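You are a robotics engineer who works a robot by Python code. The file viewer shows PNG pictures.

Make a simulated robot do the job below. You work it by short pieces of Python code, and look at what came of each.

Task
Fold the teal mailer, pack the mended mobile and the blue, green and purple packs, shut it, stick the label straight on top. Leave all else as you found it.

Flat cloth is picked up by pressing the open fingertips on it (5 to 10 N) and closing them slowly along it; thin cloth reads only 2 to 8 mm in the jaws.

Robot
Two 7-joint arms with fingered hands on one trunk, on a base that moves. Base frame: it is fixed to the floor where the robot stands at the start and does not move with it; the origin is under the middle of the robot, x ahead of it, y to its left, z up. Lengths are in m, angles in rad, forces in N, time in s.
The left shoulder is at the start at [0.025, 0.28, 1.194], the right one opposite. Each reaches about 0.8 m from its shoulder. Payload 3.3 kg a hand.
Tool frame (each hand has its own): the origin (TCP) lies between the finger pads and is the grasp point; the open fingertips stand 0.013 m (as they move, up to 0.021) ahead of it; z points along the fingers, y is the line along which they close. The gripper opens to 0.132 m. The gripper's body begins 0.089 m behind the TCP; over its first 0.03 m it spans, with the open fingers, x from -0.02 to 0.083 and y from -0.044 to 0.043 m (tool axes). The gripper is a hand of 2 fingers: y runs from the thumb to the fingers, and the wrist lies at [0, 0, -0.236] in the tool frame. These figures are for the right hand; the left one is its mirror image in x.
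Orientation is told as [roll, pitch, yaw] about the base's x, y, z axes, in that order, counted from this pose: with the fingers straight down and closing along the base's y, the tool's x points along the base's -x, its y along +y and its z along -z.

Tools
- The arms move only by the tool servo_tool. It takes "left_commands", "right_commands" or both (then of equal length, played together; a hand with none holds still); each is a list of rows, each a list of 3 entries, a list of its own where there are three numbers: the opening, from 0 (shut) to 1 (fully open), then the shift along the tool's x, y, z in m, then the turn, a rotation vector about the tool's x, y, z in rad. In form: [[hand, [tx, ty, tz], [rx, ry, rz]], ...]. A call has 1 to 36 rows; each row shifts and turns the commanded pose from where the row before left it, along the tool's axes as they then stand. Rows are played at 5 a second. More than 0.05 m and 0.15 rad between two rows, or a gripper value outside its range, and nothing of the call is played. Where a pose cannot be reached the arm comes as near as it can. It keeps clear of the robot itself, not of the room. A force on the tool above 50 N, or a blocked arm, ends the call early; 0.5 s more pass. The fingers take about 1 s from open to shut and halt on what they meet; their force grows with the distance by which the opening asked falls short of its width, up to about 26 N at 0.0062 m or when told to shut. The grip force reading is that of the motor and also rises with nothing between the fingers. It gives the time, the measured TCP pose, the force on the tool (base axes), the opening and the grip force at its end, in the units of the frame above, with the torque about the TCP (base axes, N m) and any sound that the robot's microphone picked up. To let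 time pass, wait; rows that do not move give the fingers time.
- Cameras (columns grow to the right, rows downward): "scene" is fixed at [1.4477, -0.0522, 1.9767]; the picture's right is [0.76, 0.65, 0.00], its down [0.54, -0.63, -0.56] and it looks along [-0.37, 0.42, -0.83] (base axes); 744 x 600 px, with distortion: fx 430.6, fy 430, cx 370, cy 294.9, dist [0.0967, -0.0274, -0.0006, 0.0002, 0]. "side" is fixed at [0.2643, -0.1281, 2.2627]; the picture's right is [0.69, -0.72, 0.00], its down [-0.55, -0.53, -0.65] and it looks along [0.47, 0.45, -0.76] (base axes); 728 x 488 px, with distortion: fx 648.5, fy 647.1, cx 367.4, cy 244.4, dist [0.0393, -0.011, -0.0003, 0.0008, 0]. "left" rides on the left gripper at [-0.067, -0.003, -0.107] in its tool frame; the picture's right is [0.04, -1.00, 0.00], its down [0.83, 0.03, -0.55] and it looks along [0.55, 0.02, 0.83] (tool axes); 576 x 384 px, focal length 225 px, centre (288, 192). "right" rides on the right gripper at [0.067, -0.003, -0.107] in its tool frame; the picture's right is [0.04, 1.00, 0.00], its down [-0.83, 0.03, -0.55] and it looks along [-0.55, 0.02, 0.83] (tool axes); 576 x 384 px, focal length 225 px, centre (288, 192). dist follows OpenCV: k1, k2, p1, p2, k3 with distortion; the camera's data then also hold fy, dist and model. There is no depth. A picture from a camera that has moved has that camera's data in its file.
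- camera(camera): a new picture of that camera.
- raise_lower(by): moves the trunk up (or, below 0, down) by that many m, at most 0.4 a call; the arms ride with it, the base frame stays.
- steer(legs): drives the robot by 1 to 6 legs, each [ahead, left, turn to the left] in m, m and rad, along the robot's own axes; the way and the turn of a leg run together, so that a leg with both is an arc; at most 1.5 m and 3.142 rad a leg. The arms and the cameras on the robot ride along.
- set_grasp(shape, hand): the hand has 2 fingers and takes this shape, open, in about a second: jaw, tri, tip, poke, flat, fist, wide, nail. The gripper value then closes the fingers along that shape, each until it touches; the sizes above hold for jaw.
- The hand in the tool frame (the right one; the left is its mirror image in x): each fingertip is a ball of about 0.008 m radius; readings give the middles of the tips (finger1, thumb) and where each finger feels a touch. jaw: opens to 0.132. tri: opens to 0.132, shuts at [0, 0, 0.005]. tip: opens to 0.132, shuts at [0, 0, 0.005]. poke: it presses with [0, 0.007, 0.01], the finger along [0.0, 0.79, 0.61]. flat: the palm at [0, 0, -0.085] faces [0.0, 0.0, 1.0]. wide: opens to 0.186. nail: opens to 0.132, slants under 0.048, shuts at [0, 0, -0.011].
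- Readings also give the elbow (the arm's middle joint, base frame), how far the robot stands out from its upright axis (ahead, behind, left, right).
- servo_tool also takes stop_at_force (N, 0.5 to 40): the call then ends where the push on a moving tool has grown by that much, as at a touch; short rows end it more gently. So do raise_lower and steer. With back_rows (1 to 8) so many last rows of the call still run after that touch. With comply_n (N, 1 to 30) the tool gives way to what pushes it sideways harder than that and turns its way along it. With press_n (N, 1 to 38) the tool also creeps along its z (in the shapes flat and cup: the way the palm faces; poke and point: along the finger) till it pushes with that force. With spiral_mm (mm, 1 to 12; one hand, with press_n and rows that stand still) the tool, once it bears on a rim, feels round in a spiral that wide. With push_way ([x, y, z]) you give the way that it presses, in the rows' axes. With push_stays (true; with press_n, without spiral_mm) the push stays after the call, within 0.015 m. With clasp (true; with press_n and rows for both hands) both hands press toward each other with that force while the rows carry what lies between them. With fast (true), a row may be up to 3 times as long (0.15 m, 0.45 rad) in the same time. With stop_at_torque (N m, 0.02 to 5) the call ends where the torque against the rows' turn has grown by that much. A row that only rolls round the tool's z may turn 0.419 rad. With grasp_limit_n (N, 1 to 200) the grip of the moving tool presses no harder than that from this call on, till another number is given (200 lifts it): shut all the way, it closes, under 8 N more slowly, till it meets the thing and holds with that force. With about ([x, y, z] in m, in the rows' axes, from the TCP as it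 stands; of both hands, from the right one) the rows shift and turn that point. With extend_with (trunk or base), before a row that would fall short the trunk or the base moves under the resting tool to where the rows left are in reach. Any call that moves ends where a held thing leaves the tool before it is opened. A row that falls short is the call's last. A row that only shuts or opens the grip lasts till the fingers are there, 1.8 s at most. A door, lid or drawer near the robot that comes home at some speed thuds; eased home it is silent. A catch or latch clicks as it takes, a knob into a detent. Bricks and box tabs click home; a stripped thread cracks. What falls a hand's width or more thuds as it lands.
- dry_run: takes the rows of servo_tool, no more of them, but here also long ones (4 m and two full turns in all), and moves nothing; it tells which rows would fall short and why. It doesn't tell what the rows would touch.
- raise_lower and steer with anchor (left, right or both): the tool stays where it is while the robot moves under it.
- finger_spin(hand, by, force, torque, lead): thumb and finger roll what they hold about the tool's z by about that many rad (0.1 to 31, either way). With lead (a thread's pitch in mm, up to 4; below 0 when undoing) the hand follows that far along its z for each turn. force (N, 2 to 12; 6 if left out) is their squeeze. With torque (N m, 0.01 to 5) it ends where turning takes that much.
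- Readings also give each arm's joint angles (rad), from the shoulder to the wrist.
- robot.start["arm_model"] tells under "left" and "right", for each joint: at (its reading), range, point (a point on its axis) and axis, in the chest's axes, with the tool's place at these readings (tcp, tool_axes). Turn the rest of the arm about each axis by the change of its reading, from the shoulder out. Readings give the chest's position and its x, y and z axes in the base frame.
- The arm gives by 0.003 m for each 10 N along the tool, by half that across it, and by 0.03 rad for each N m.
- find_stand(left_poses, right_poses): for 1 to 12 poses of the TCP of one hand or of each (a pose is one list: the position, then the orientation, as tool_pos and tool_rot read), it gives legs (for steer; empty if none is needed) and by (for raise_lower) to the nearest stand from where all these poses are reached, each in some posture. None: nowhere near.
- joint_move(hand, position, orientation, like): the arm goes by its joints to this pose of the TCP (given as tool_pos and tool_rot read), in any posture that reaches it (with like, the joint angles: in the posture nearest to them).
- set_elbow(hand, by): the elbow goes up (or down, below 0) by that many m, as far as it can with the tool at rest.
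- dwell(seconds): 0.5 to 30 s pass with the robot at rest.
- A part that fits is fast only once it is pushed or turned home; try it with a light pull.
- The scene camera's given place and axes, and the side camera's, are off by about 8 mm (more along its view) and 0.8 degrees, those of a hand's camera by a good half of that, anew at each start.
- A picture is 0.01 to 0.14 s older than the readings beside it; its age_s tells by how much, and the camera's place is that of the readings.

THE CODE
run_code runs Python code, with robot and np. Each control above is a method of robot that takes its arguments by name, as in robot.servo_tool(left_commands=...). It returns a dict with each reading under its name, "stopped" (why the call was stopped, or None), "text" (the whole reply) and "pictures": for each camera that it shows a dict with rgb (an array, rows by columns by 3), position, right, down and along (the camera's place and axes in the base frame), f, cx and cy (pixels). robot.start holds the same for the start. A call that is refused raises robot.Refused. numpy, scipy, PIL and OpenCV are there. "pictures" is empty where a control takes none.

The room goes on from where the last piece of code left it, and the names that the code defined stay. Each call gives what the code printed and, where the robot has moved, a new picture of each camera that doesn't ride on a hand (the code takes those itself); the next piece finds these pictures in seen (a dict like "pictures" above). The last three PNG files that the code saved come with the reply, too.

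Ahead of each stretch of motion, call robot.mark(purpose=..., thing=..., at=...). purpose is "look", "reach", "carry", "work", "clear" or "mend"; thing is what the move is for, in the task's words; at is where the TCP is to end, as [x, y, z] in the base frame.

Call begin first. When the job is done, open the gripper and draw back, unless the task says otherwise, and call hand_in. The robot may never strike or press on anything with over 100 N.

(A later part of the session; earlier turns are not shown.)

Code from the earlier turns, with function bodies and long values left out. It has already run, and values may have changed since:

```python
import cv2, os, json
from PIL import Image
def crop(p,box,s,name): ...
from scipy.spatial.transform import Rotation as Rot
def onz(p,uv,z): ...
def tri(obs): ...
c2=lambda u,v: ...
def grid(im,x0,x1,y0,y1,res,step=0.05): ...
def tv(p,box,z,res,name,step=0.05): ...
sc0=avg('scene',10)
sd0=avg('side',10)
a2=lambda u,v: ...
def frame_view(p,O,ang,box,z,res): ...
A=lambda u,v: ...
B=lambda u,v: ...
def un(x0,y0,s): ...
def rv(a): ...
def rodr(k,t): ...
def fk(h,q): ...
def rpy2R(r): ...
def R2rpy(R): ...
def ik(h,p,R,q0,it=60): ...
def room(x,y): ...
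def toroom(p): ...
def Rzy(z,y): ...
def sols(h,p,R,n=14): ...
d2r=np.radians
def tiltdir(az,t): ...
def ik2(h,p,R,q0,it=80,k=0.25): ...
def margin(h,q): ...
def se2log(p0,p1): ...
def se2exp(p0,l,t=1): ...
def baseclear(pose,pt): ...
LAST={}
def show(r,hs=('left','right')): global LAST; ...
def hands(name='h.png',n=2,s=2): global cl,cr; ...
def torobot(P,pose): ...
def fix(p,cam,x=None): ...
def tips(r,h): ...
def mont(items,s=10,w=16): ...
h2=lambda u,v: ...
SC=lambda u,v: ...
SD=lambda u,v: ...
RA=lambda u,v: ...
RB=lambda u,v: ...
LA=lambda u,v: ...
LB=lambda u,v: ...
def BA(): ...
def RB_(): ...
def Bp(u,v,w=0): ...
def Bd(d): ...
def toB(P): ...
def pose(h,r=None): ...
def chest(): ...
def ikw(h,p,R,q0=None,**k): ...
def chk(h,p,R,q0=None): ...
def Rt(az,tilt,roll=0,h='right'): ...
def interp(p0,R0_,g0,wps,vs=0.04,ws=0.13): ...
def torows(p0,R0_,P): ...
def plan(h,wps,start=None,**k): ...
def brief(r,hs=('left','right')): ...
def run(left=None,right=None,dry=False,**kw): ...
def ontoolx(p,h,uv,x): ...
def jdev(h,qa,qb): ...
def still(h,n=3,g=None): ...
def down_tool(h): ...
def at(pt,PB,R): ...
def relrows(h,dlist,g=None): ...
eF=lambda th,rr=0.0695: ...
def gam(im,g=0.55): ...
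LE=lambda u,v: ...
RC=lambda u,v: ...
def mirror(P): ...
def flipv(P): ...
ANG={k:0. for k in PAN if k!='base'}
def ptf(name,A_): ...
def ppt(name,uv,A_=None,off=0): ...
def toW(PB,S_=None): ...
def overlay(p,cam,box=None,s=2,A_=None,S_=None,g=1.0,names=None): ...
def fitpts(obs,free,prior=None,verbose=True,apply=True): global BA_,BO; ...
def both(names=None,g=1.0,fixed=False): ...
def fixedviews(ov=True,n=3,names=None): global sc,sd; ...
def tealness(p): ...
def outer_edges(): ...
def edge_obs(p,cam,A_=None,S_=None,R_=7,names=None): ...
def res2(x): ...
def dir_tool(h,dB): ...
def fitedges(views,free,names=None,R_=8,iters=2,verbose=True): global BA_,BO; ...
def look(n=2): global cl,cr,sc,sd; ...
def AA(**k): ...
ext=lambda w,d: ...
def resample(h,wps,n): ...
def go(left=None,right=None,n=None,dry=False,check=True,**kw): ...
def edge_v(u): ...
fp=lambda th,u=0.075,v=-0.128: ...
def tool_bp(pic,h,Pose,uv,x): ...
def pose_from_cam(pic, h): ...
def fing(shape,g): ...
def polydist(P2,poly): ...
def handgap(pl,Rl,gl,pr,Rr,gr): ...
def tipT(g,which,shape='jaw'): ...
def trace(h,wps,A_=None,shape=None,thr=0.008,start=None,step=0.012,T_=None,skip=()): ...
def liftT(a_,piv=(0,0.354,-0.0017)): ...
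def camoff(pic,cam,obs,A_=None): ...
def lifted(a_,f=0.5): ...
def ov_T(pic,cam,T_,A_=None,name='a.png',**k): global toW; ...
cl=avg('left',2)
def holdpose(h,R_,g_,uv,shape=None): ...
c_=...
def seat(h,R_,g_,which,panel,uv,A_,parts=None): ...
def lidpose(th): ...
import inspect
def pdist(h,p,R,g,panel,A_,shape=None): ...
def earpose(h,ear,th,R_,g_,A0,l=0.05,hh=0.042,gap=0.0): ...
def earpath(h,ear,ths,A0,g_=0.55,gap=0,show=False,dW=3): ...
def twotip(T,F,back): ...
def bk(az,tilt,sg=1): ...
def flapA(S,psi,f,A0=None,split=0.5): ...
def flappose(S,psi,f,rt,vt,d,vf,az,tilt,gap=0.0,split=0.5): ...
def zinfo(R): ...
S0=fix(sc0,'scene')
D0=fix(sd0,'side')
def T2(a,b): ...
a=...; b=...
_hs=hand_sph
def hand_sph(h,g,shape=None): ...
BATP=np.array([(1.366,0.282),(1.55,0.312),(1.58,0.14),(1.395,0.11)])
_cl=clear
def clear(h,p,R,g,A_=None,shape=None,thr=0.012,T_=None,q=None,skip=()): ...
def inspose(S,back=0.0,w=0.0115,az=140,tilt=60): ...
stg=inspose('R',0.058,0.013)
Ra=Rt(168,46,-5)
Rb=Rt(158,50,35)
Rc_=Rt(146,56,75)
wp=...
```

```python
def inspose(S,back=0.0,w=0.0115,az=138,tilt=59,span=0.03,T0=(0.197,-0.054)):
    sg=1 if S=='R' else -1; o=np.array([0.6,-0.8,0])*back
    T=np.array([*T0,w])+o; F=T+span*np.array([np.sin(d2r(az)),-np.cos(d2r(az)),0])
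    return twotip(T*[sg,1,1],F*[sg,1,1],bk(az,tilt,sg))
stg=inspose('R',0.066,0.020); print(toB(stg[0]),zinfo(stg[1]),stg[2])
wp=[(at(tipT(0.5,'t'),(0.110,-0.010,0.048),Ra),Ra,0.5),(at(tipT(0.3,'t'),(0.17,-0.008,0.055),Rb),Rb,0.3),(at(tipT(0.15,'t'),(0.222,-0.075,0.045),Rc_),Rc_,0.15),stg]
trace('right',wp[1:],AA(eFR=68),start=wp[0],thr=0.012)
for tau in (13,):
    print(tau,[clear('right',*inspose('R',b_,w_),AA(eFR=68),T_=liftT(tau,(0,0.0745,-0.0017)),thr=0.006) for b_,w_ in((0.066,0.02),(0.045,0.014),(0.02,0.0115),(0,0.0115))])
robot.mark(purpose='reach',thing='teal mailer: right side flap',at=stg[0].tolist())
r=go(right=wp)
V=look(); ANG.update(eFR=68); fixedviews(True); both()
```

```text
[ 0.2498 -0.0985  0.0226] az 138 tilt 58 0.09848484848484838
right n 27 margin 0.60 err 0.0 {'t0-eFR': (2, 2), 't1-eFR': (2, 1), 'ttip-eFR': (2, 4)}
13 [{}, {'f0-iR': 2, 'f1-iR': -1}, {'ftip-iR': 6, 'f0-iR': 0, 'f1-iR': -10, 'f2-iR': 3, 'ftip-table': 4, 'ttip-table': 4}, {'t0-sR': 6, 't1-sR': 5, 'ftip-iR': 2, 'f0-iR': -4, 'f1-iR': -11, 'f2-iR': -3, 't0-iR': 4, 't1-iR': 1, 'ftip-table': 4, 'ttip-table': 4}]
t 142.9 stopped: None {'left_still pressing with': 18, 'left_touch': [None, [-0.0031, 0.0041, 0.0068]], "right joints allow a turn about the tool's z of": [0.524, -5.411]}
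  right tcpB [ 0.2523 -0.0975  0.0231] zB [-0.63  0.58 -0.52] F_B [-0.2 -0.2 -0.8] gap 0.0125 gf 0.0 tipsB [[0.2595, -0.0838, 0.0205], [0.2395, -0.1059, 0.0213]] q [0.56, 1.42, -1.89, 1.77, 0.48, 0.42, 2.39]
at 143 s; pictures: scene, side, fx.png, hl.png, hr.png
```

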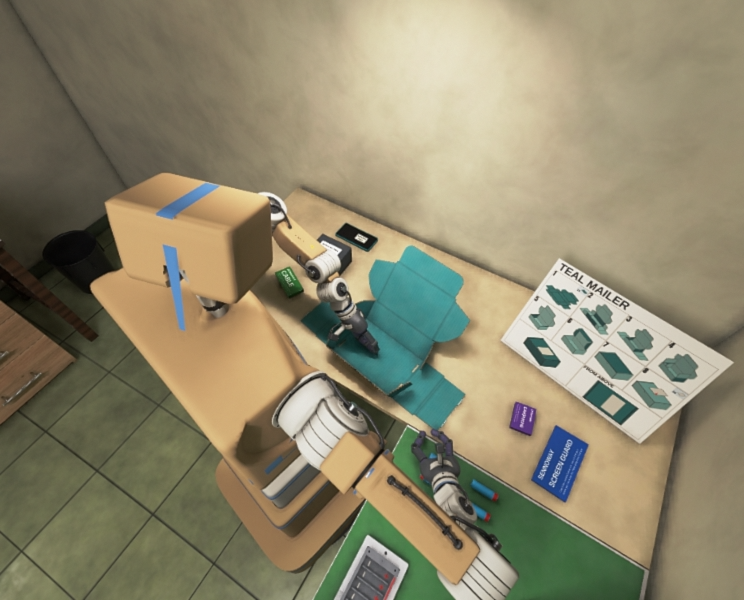

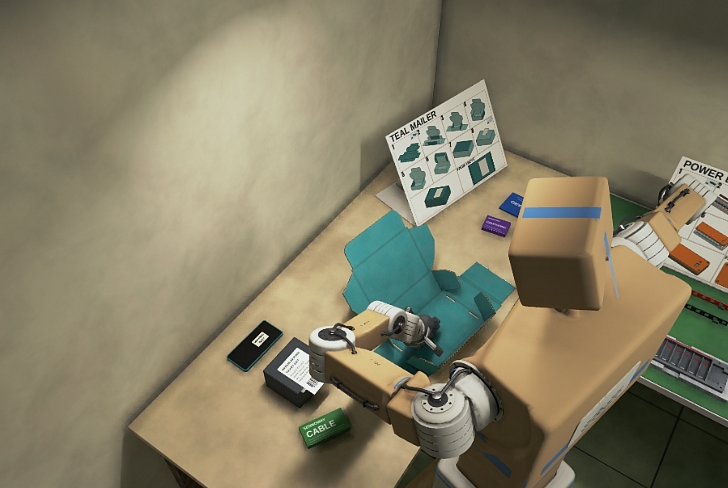

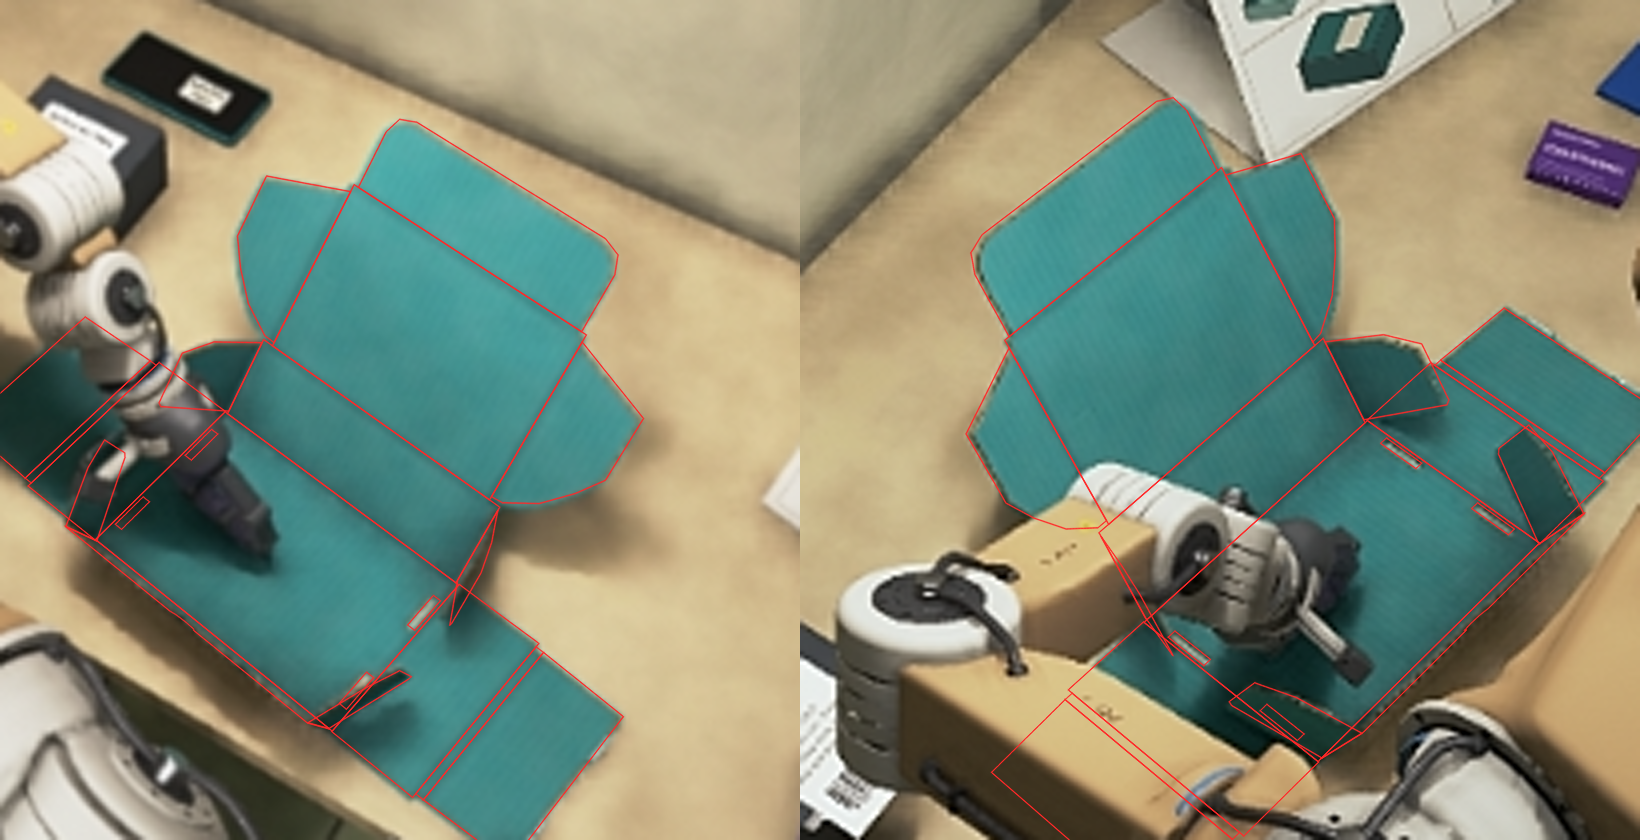

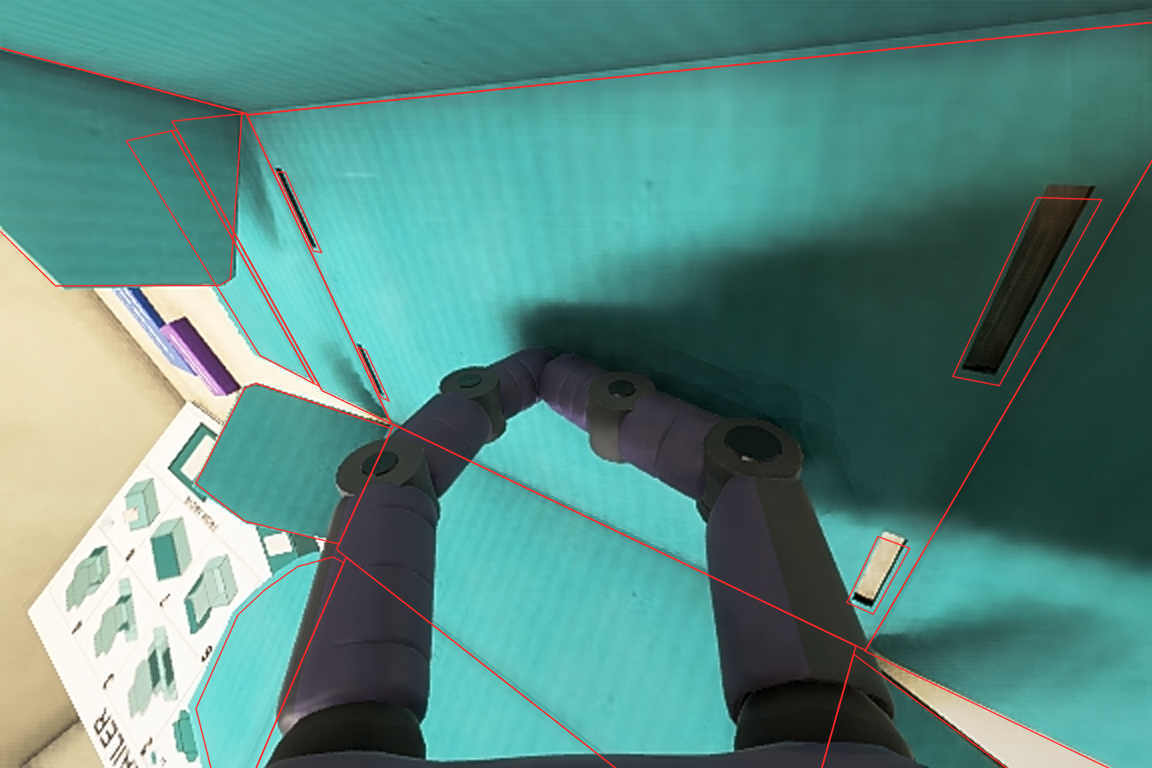

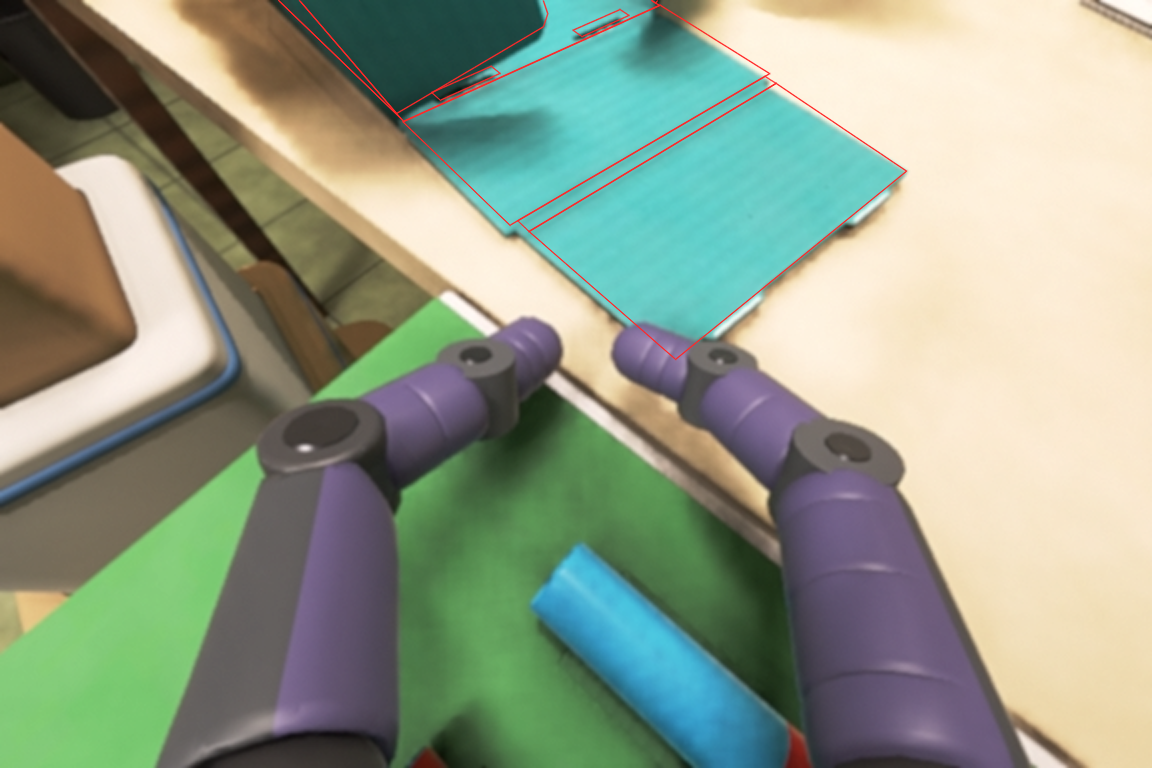

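```python
print('right elbow',LAST['right_elbow'])
for a,b in [((1603,307),),]if False else []: pass
print('power card foot',onz(D0,[(420+(1603-960)/3,150+307/3),(420+(1884-960)/3,150+428/3)],0.819).round(3))
def Ryz(yB,zB):
    y=np.array(yB,float); y/=np.linalg.norm(y); z=np.array(zB,float); z-=(z@y)*y; z/=np.linalg.norm(z); return RB_()@np.c_[np.cross(y,z),y,z]
def Rwall(lean,side=30):
    l_,s_=d2r(lean),d2r(side); return Ryz((0,np.cos(l_),np.sin(l_)),(np.sin(s_),np.sin(l_)*np.cos(s_),-np.cos(l_)*np.cos(s_)))
P0=ppt('F',(-0.05,-0.074-0.052),ANG,-0.00085)[0]; print(P0)
Rp_=Rwall(21); cT=np.array([0,0,0.005]); pP=at(cT,P0,Rp_)
Rl_,tl_=liftT(13,(0,0.0745,-0.0017)); P1=Rl_@P0+tl_; print(P1); Rp1=Rwall(9)
p0,R0_=pose('left'); Rmid=R0_@rv(Rot.from_matrix(R0_.T@Rp_).as_rotvec()*0.55); Rm2=R0_@rv(Rot.from_matrix(R0_.T@Rp_).as_rotvec()*0.1)
wp=[(p0+Bd((-0.006,-0.004,0.03)),Rm2,0.05),(Bp(-0.052,-0.055,0.088),Rmid,0.2),(pP-Rp_[:,2]*0.048+Bd((0.006,0.004,0.006)),Rp_,0.25),(pP-Rp_[:,2]*0.022+[0,0,0.006],Rp_,0.25)]
trace('left',wp+[(pP,Rp_,0.25)],thr=0.012)
go(left=wp+[(pP,Rp_,0.25),(at(cT,P1,Rp1),Rp1,0)],dry=True)
```

```text
right elbow [1.543, 0.0727, 1.21]
power card foot [[ 1.697  0.164  0.819]
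 [ 1.74  -0.092  0.819]]
[-0.05   -0.0951  0.0475]
[-0.05   -0.0797  0.0844]
left n 26 margin 0.02 err 143.5 {'ftip-base': (10, 0), 'ttip-base': (0, 0), 't0-base': (2, 0), 't1-base': (6, 0), 'ttip-table': (1, 0), 't0-table': (4, 0), 't1-table': (7, 0), 't0-F': (7, 15), 'ttip-F': (4, 15), 't1-F': (12, 14)}
DRY 16 left hand would fall short: row 11, 12 (row 11: joint 5, 7 at its end (1 is at the shoulder); short by 0.007 m and 0.07 rad; the last pose is in reach with the trunk moved by 0.05 m; with extend_with the robot looks for a place from which the rows are in reach)
left fingertips at the last pose, as now bent (base frame): [[1.038, 0.334, 0.9], [1.035, 0.324, 0.904]]
at 143 s; pictures: scene, side
```

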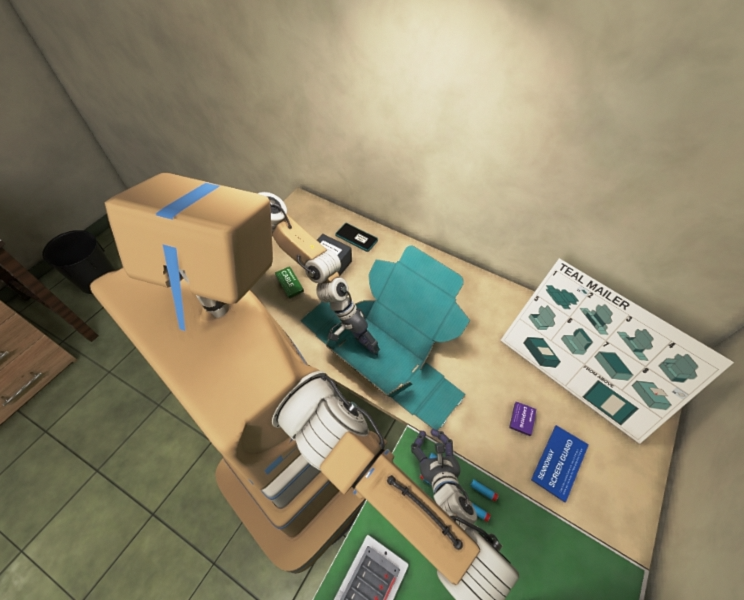

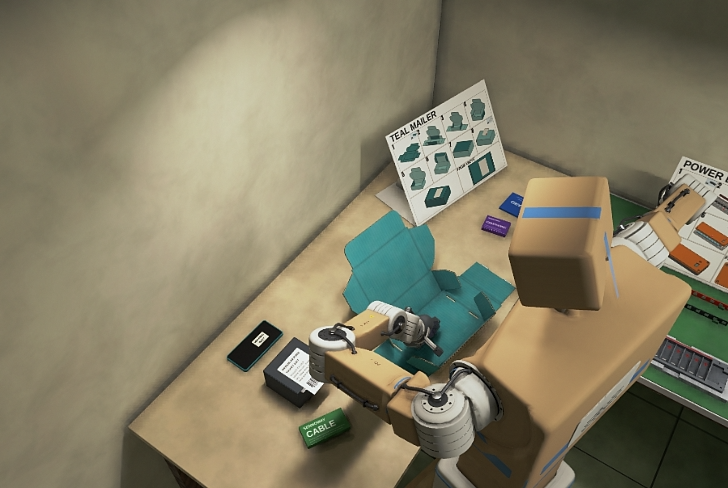

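```python
q0=np.array(LAST['left_joint angles']); print(np.round(robot.start['arm_model']['left']['range'],2).tolist())
for flip in (0,1):
  for side in (30,40,48):
    for uu in (-0.05,-0.075):
        out=[]
        for lean,PP,bck in((21,P0,0.035),(21,P0,0),(9,P1,0)):
            R_=Rwall(lean,side)@rodr(np.array([0,0,1.]),np.pi*flip); p=at(cT,(uu,PP[1],PP[2]),R_)-R_[:,2]*bck
            q,e=ikw('left',p,R_,q0,it=80); out.append('m %.2f e %.0f'%(margin('left',q),e*1000))
            if bck==0 and lean==21: c_=clear('left',p,R_,0.25,thr=0.012,q=q); qq=q
        print(flip,side,uu,out,qq.round(2),c_)
```

```text
[[-1.15, 2.97], [-0.4, 2.57], [-2.57, 2.57], [0.03, 2.51], [-1.47, 1.47], [-2.01, 2.01], [-3.0, 3.0]]
0 30 -0.05 ['m 0.02 e 64', 'm 0.42 e 0', 'm 0.02 e 36'] [ 0.2   0.17 -0.97  2.09 -0.93 -1.33  2.  ] {}
0 30 -0.075 ['m 0.02 e 78', 'm 0.27 e 0', 'm 0.02 e 44'] [ 0.38  0.26 -1.08  2.15 -1.2  -1.25  2.45] {}
0 40 -0.05 ['m 0.24 e 0', 'm 0.39 e 0', 'm 0.26 e 0'] [ 0.65  0.44 -1.58  2.13 -0.29 -0.98  2.05] {}
0 40 -0.075 ['m 0.19 e 0', 'm 0.33 e 0', 'm 0.27 e 0'] [ 0.65  0.53 -1.6   2.18 -0.24 -0.95  2.01] {}
0 48 -0.05 ['m 0.28 e 0', 'm 0.42 e 0', 'm 0.39 e 0'] [ 0.6   0.54 -1.6   2.1  -0.09 -0.74  1.85] {}
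0 48 -0.075 ['m 0.24 e 0', 'm 0.37 e 0', 'm 0.34 e 0'] [ 0.59  0.63 -1.61  2.14 -0.08 -0.7   1.83] {}
1 30 -0.05 ['m 0.27 e 0', 'm 0.42 e 0', 'm 0.41 e 0'] [ 1.1   0.11 -1.83  2.09 -0.96 -1.07  0.  ] {}
1 30 -0.075 ['m 0.19 e 0', 'm 0.35 e 0', 'm 0.34 e 0'] [ 1.09  0.2  -1.85  2.17 -0.9  -1.09 -0.07] {}
1 40 -0.05 ['m 0.24 e 0', 'm 0.38 e 0', 'm 0.37 e 0'] [ 0.86  0.41 -1.82  2.13 -0.18 -0.97 -0.94] {}
1 40 -0.075 ['m 0.19 e 0', 'm 0.33 e 0', 'm 0.31 e 0'] [ 0.83  0.51 -1.82  2.19 -0.13 -0.95 -1.03] {}
1 48 -0.05 ['m 0.28 e 0', 'm 0.42 e 0', 'm 0.38 e 0'] [ 0.77  0.51 -1.82  2.1   0.04 -0.74 -1.21] {}
1 48 -0.075 ['m 0.24 e 0', 'm 0.37 e 0', 'm 0.33 e 0'] [ 0.75  0.61 -1.81  2.14  0.05 -0.7  -1.25] {}
at 143 s; pictures: none, as the robot has not moved
```

```python
P0[0]=-0.045; P1[0]=-0.045
Rp_=Rwall(21,42); Rp1=Rwall(9,42); pP=at(cT,P0,Rp_)
def slerp(A,B,f): return A@rv(Rot.from_matrix(A.T@B).as_rotvec()*f)
p0,R0_=pose('left')
wp=[(p0+Bd((-0.006,-0.004,0.035)),slerp(R0_,Rp_,0.12),0.05),(Bp(-0.056,-0.055,0.092),slerp(R0_,Rp_,0.6),0.2),(pP-Rp_[:,2]*0.048+Bd((0.006,0.004,0.008)),Rp_,0.25),(pP-Rp_[:,2]*0.022+[0,0,0.006],Rp_,0.25)]
trace('left',wp+[(pP,Rp_,0.25)],thr=0.012)
if go(left=wp+[(pP,Rp_,0.25),(at(cT,P1,Rp1),Rp1,0)],dry=True):
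    robot.mark(purpose='reach',thing='teal mailer: front wall',at=pP.tolist())
    r=go(left=wp)
    V=look(); fixedviews(True); both()
```

```text
left n 25 margin 0.20 err 0.0 {'ttip-base': (1, 0), 't0-base': (3, 0), 't1-base': (7, 0), 'ttip-table': (3, 0), 't0-table': (5, 0), 't1-table': (9, 0), 't0-F': (7, 15), 'ttip-F': (4, 15), 't1-F': (12, 14)}
DRY 16 every row is in reach
left fingertips at the last pose, as now bent (base frame): [[1.043, 0.333, 0.9], [1.039, 0.324, 0.903]]
t 146.0 stopped: None {"left joints allow a turn about the tool's z of": [5.585, -1.745]}
  left tcpB [-0.0626 -0.1067  0.0638] zB [ 0.66  0.27 -0.7 ] F_B [-1.2 -0.1 -0.2] gap 0.0335 gf 0.1 tipsB [[-0.0593, -0.0834, 0.0687], [-0.0596, -0.1284, 0.0507]] q [0.78, 0.46, -1.75, 2.22, -0.18, -1.01, 2.11]
at 146 s; pictures: scene, side, fx.png, hl.png, hr.png
```

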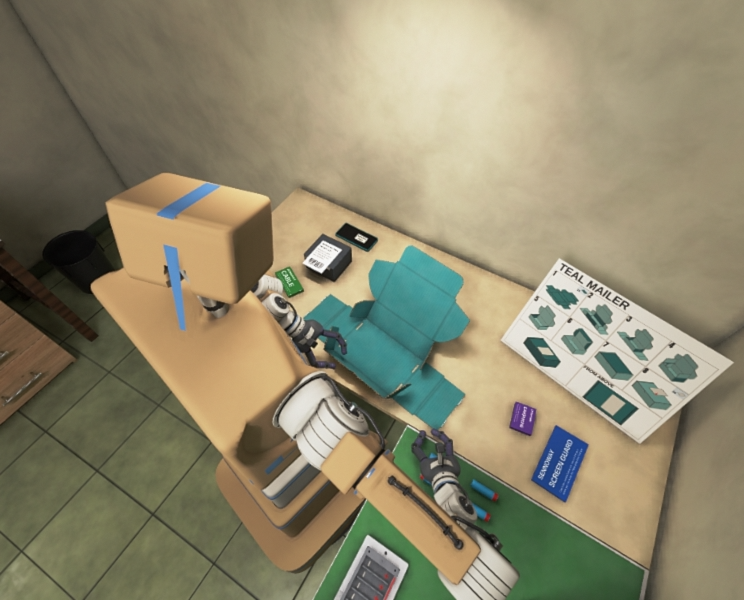

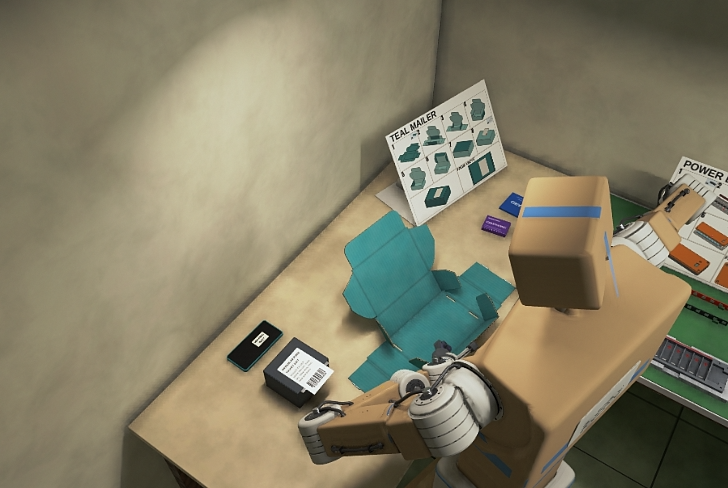

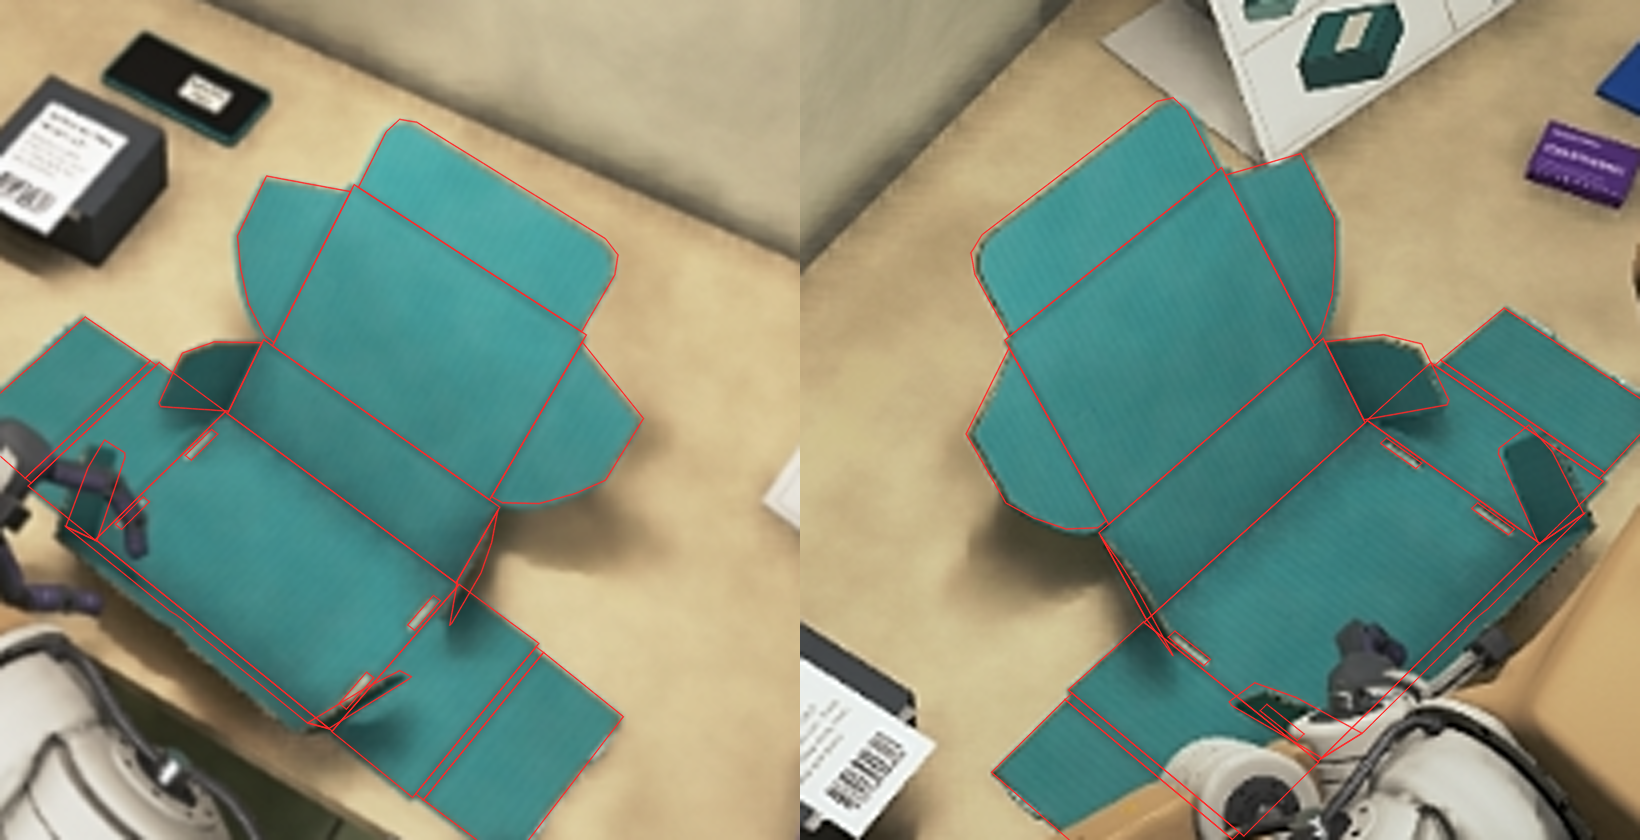

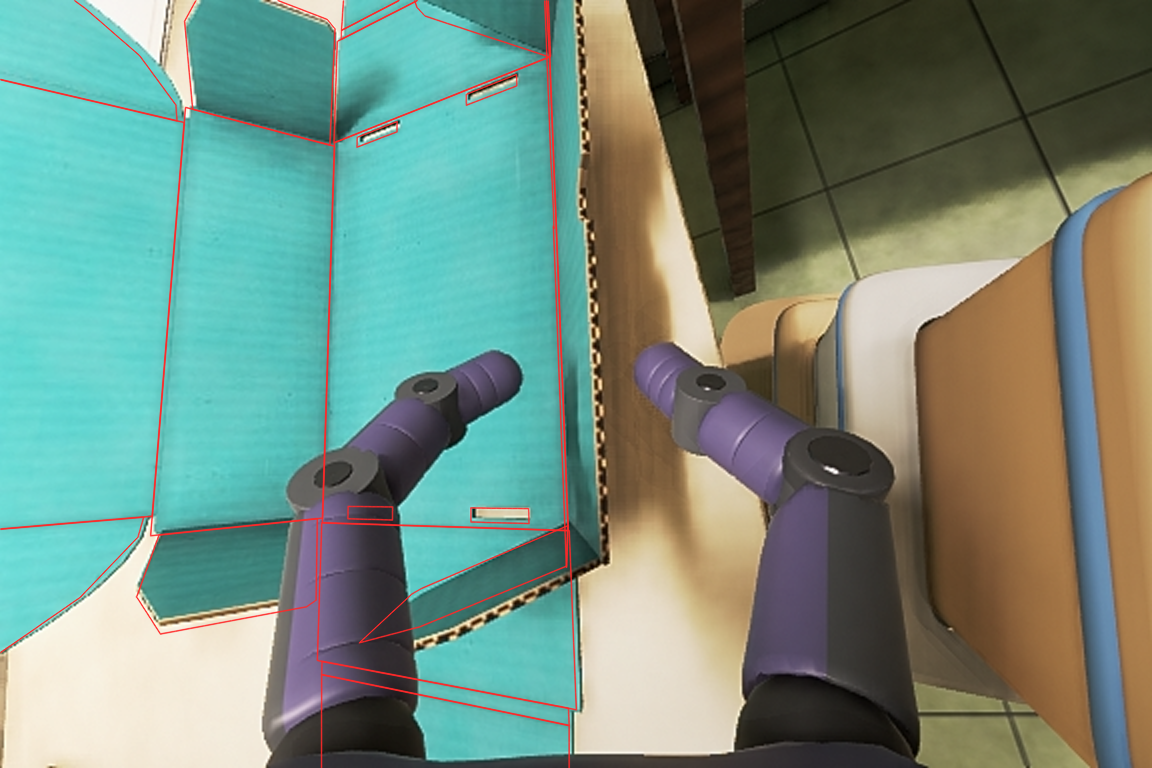

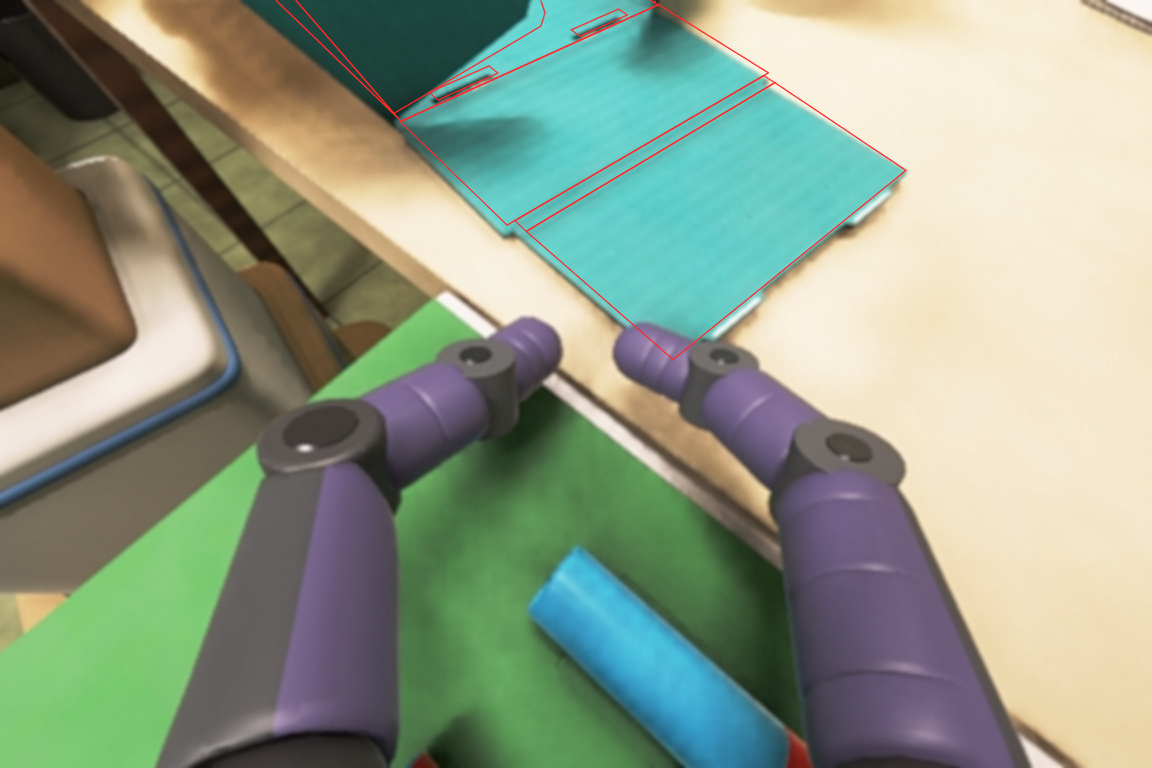

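```python
A_,_=fitpts([(cl,'left','F',(-0.112,-0.1435),h2(603,563)),(cl,'left','F',(-0.011,-0.1435),h2(590,222)),(sc,'scene','F',(-0.112,-0.1435),(310+57/4-.4,215+543/4-.4)),(sd,'side','F',(0.112,-0.1435),(300+(1592-800)/4-.4,185+530/4-.4))],['F'])
P0=ppt('F',(-0.045,-0.074-0.052),ANG,-0.00085)[0]; print(P0)
Rl_,tl_=liftT(13,(0,0.0745,-0.0017)); P1=Rl_@ppt('F',(-0.045,-0.074-0.052),AA(F=76),-0.00085)[0]+tl_; print(P1)
Rp_=Rwall(23,42); Rp1=Rwall(-8,42); pP=at(cT,P0,Rp_)
print(clear('left',at(cT,P1,Rp1),Rp1,0,AA(F=76),T_=(Rl_,tl_),thr=0.015))
go(left=[(pP,Rp_,0.12),(pP,Rp_,0),(at(cT,P1,Rp1),Rp1,0)],dry=True)
```

```text
{'F': np.float64(57.9)} res [1.2 2.1 1.2 1.4]
[-0.045  -0.1023  0.0436]
[-0.045  -0.0716  0.0853]
{'ftip-F': -1, 'f0-F': 3, 'f1-F': 12, 'ttip-F': -1, 't0-F': 2, 't1-F': 8}
DRY 7 every row is in reach
left fingertips at the last pose, as now bent (base frame): [[1.042, 0.358, 0.905], [1.042, 0.309, 0.912]]
at 146 s; pictures: scene, side
```

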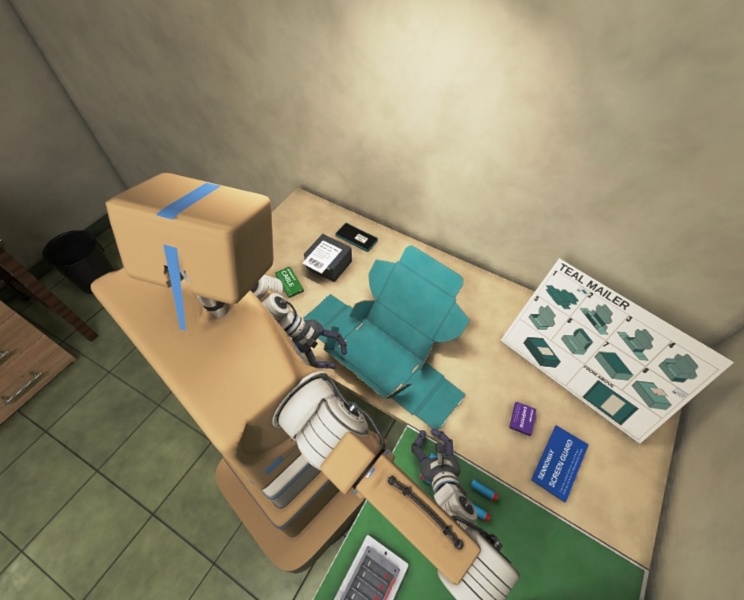

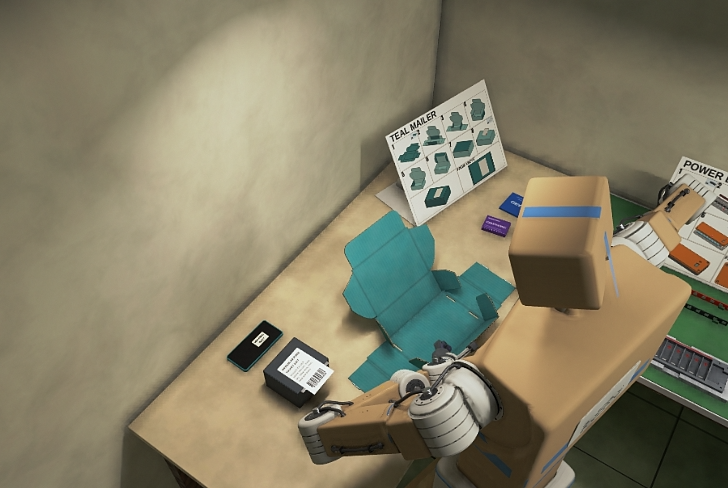

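```python
robot.mark(purpose='reach',thing='teal mailer: front wall',at=pP.tolist())
p0,R0_=pose('left')
r=run(left=torows(p0,R0_,[(p0+(pP-p0)*0.55,slerp(R0_,Rp_,0.6),0.2),(pP,Rp_,0.12),(pP,Rp_,0.0),(pP,Rp_,0.0)]))
robot.mark(purpose='work',thing='teal mailer: tip it up by the front wall',at=at(cT,P1,Rp1).tolist())
r=go(left=[(at(cT,P1,Rp1),Rp1,0)],n=6)
V=look(); ANG['F']=76
def ovT(T_,A_=None):
    # overlay with the whole blank transformed by T_
    global ppt
    _p=ppt
    def ppt(name,uv,A__=None,off=0): return _p(name,uv,A__,off)@T_[0].T+T_[1]
    try: fixedviews(True); both()
    finally: ppt=_p
ovT((Rl_,tl_))
```

```text
t 147.7 stopped: None {'left_mean force': [-0.7, -0.25, 0.41], 'left_touch': [[0.0009, -0.0001, 0.0018], [-0.0001, -0.0028, 0.0021]], 'right_mean force': [0.09, 0.33, 0.24], "left joints allow a turn about the tool's z of": [5.585, -2.094]}
  left tcpB [-0.0485 -0.1029  0.0486] zB [ 0.67  0.29 -0.68] F_B [-0.7  0.3  1. ] gap 0.0098 gf 25.8 tipsB [[-0.0471, -0.0976, 0.0499], [-0.0469, -0.1094, 0.0449]] q [0.73, 0.43, -1.8, 2.13, 0.03, -0.97, 1.89]
t 149.4 stopped: None {'left_touch': [[0.0017, -0.0001, 0.002], [-0.001, -0.0039, 0.0022]], "left joints allow a turn about the tool's z of": [6.283, -0.175]}
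  left tcpB [-0.0486 -0.0705  0.0897] zB [ 0.67 -0.1  -0.73] F_B [-0.3  0.3  0.3] gap 0.0095 gf 25.9 tipsB [[-0.0473, -0.0653, 0.088], [-0.047, -0.078, 0.0899]] q [1.03, 0.4, -1.47, 1.95, -0.86, -0.31, 2.92]
at 149 s; pictures: scene, side, fx.png, hl.png, hr.png
```

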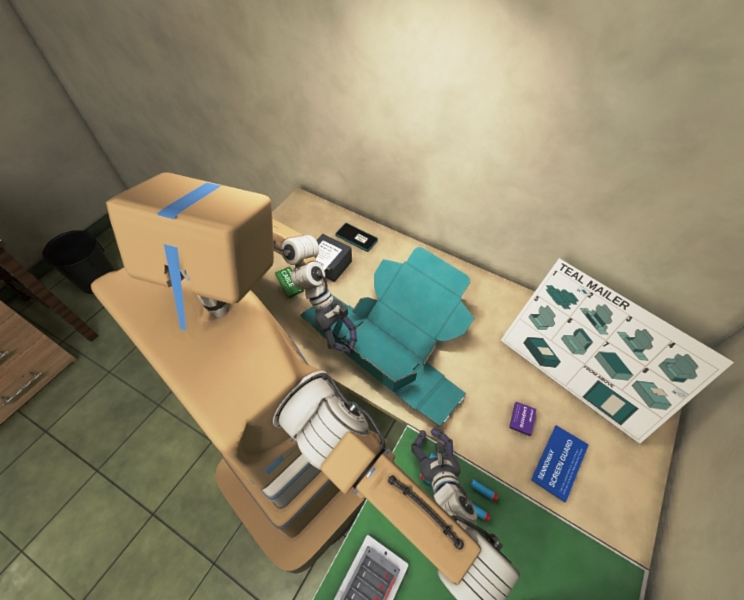

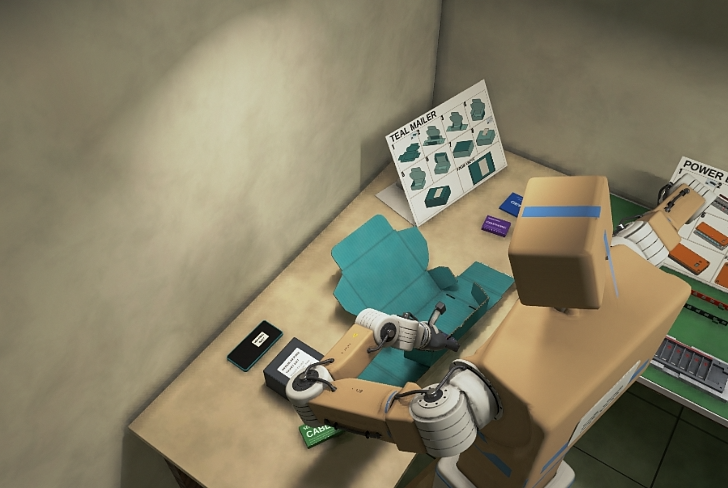

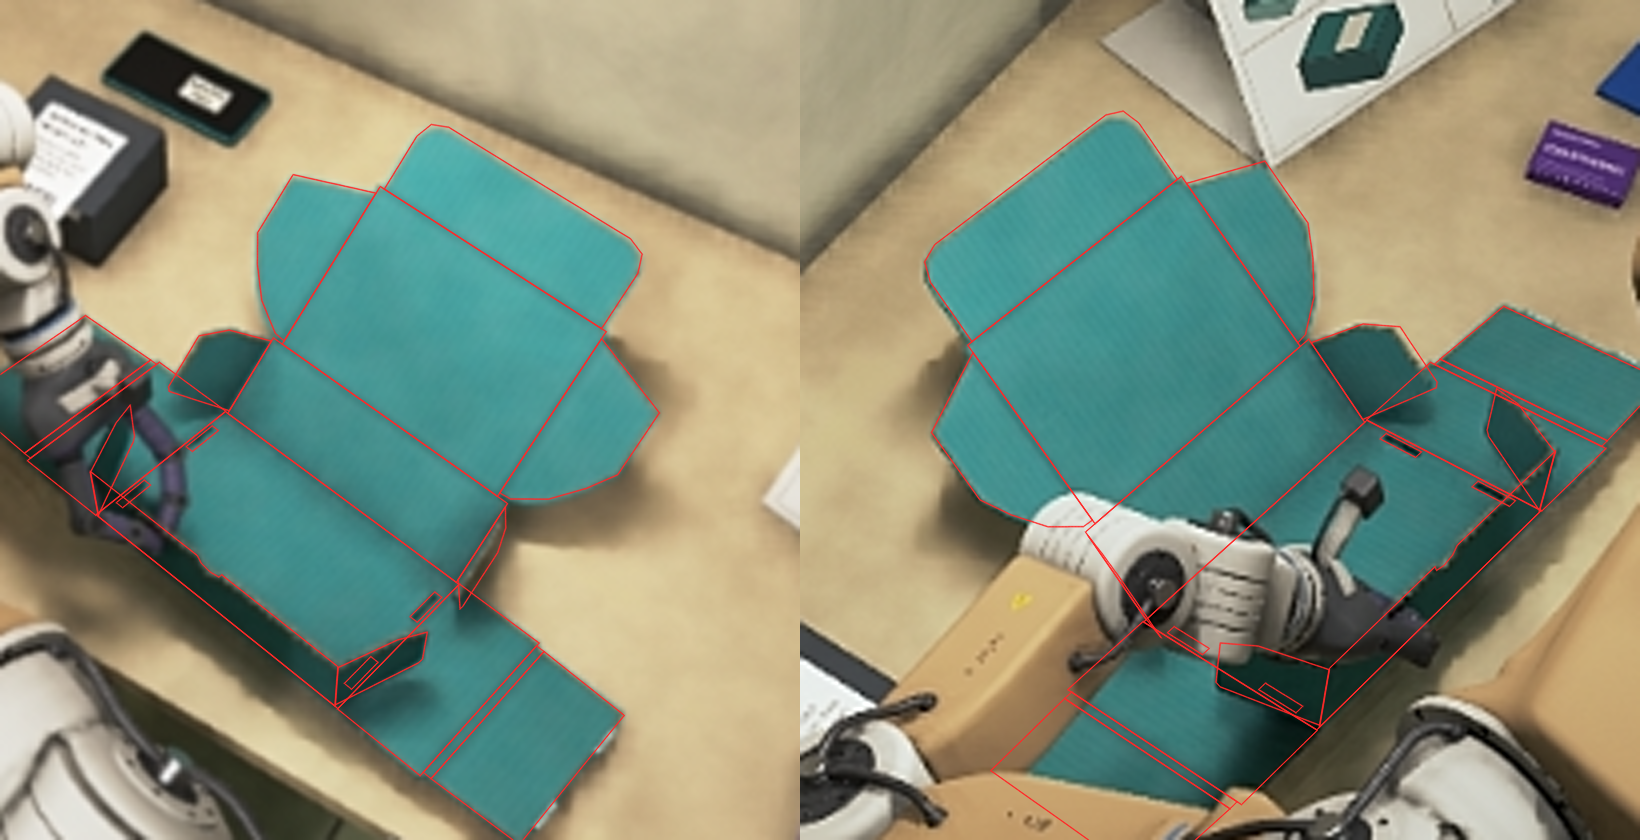

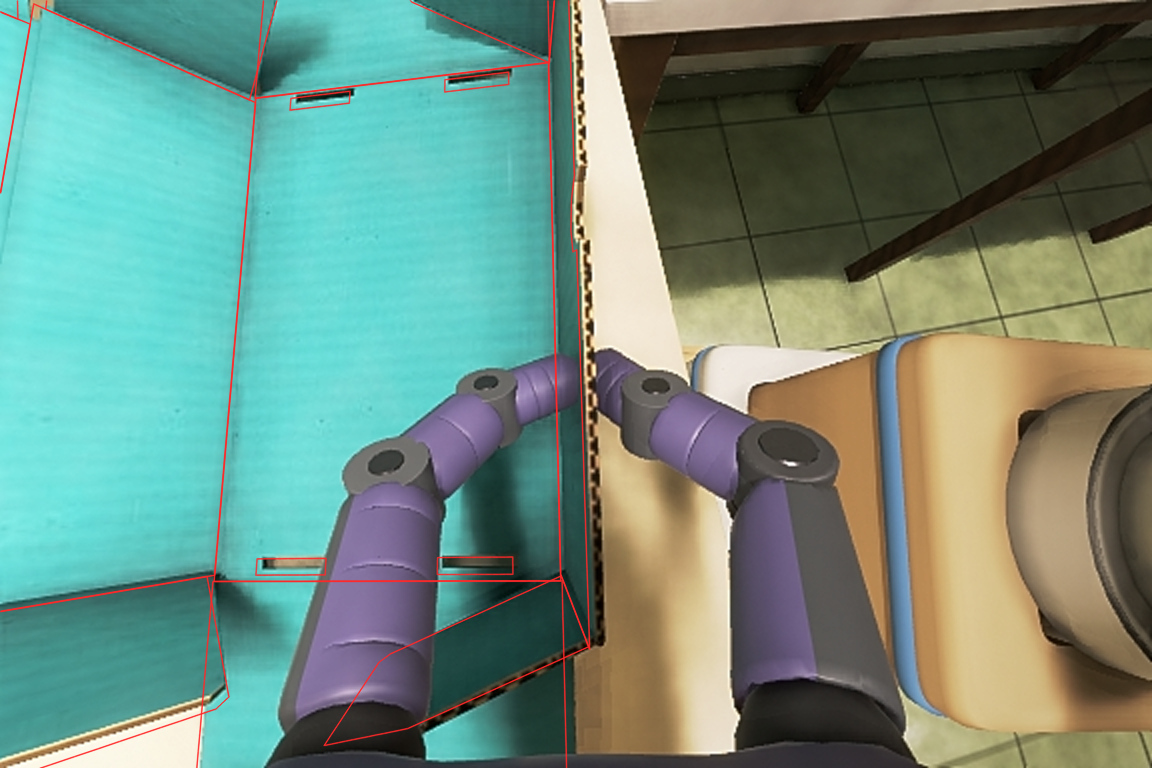

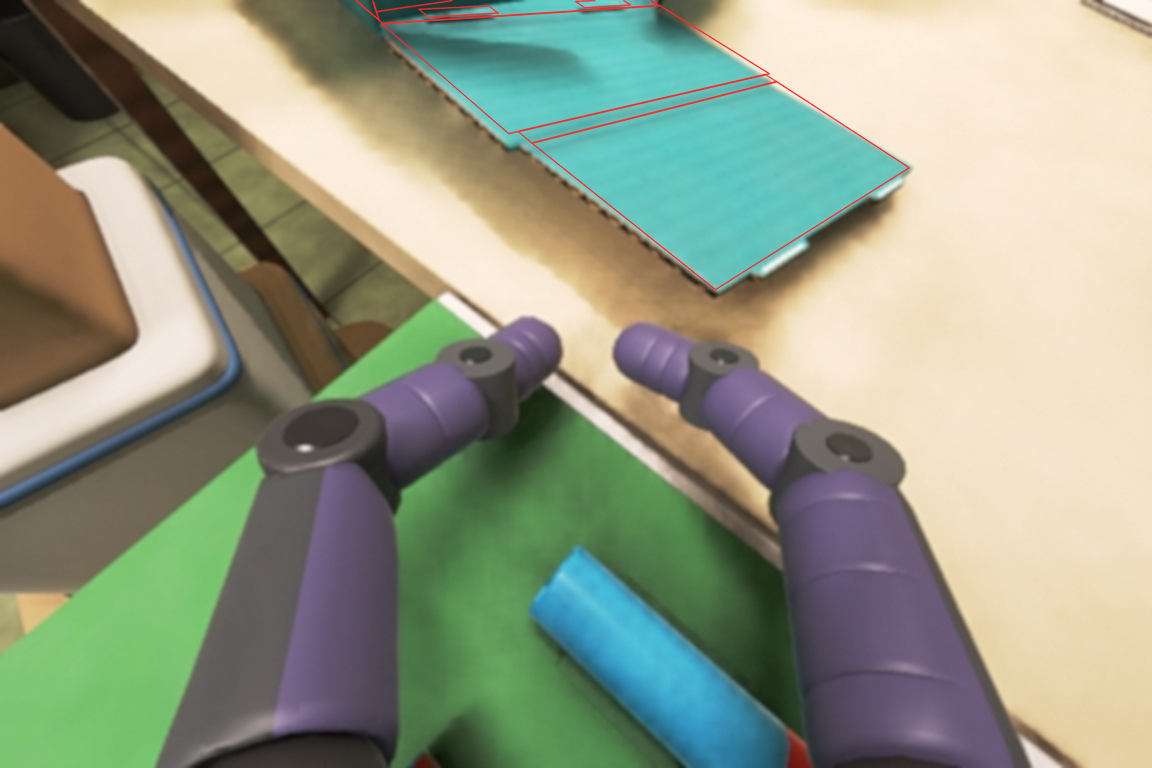

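```python
wp=[inspose('R',0.045,0.014),inspose('R',0.025,0.0115),inspose('R',0.008,0.011)]
robot.mark(purpose='reach',thing='teal mailer: under the right side flap',at=wp[-1][0].tolist())
r=go(right=wp,n=5)
V=look(); ovT((Rl_,tl_))
RhL=Rt(5,34,0); pH,_=holdpose('left',RhL,0,(-0.03,0.0)); p0,R0_=pose('left')
R1=Rwall(2,42)
wl=[(p0+Bd((-0.002,-0.001,0.002)),R0_,0.18),(p0+Bd((-0.016,0.0,0.030)),R1,0.2),(Bp(-0.055,-0.03,0.118),slerp(R1,RhL,0.3),0.1),(Bp(-0.04,-0.002,0.075),slerp(R1,RhL,0.8),0),(pH+[0,0,0.024],RhL,0)]
trace('left',wl[1:],AA(F=73),start=wl[0],T_=(Rl_,tl_),thr=0.012)
go(left=wl,dry=True)
```

```text
t 151.5 stopped: None {'left_touch': [[0.0001, -0.0005, 0.0021], [0.0006, -0.0029, 0.0007]], 'right_touch': [[0.0077, 0.04, -0.0347], None], "right joints allow a turn about the tool's z of": [0.524, -5.411]}
  right tcpB [ 0.2171 -0.0533  0.016 ] zB [-0.63  0.58 -0.51] F_B [ 0.1  0.3 -0.7] gap 0.0128 gf 0.1 tipsB [[0.2237, -0.0394, 0.0137], [0.2043, -0.0617, 0.0142]] q [0.62, 1.31, -1.83, 1.78, 0.38, 0.3, 2.41]
left n 23 margin 0.08 err 0.0 {'ttip-F': (0, 4), 't0-F': (4, 5), 't1-F': (10, 6), 'ttip-base': (6, 22), 't0-base': (9, 22), 't1-base': (12, 22), 'cam-F': (10, 22)}
DRY 15 every row is in reach
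left fingertips at the last pose, as now bent (base frame): [[1.066, 0.404, 0.865], [1.056, 0.403, 0.857]]
at 152 s; pictures: scene, side, fx.png, hl.png, hr.png
```

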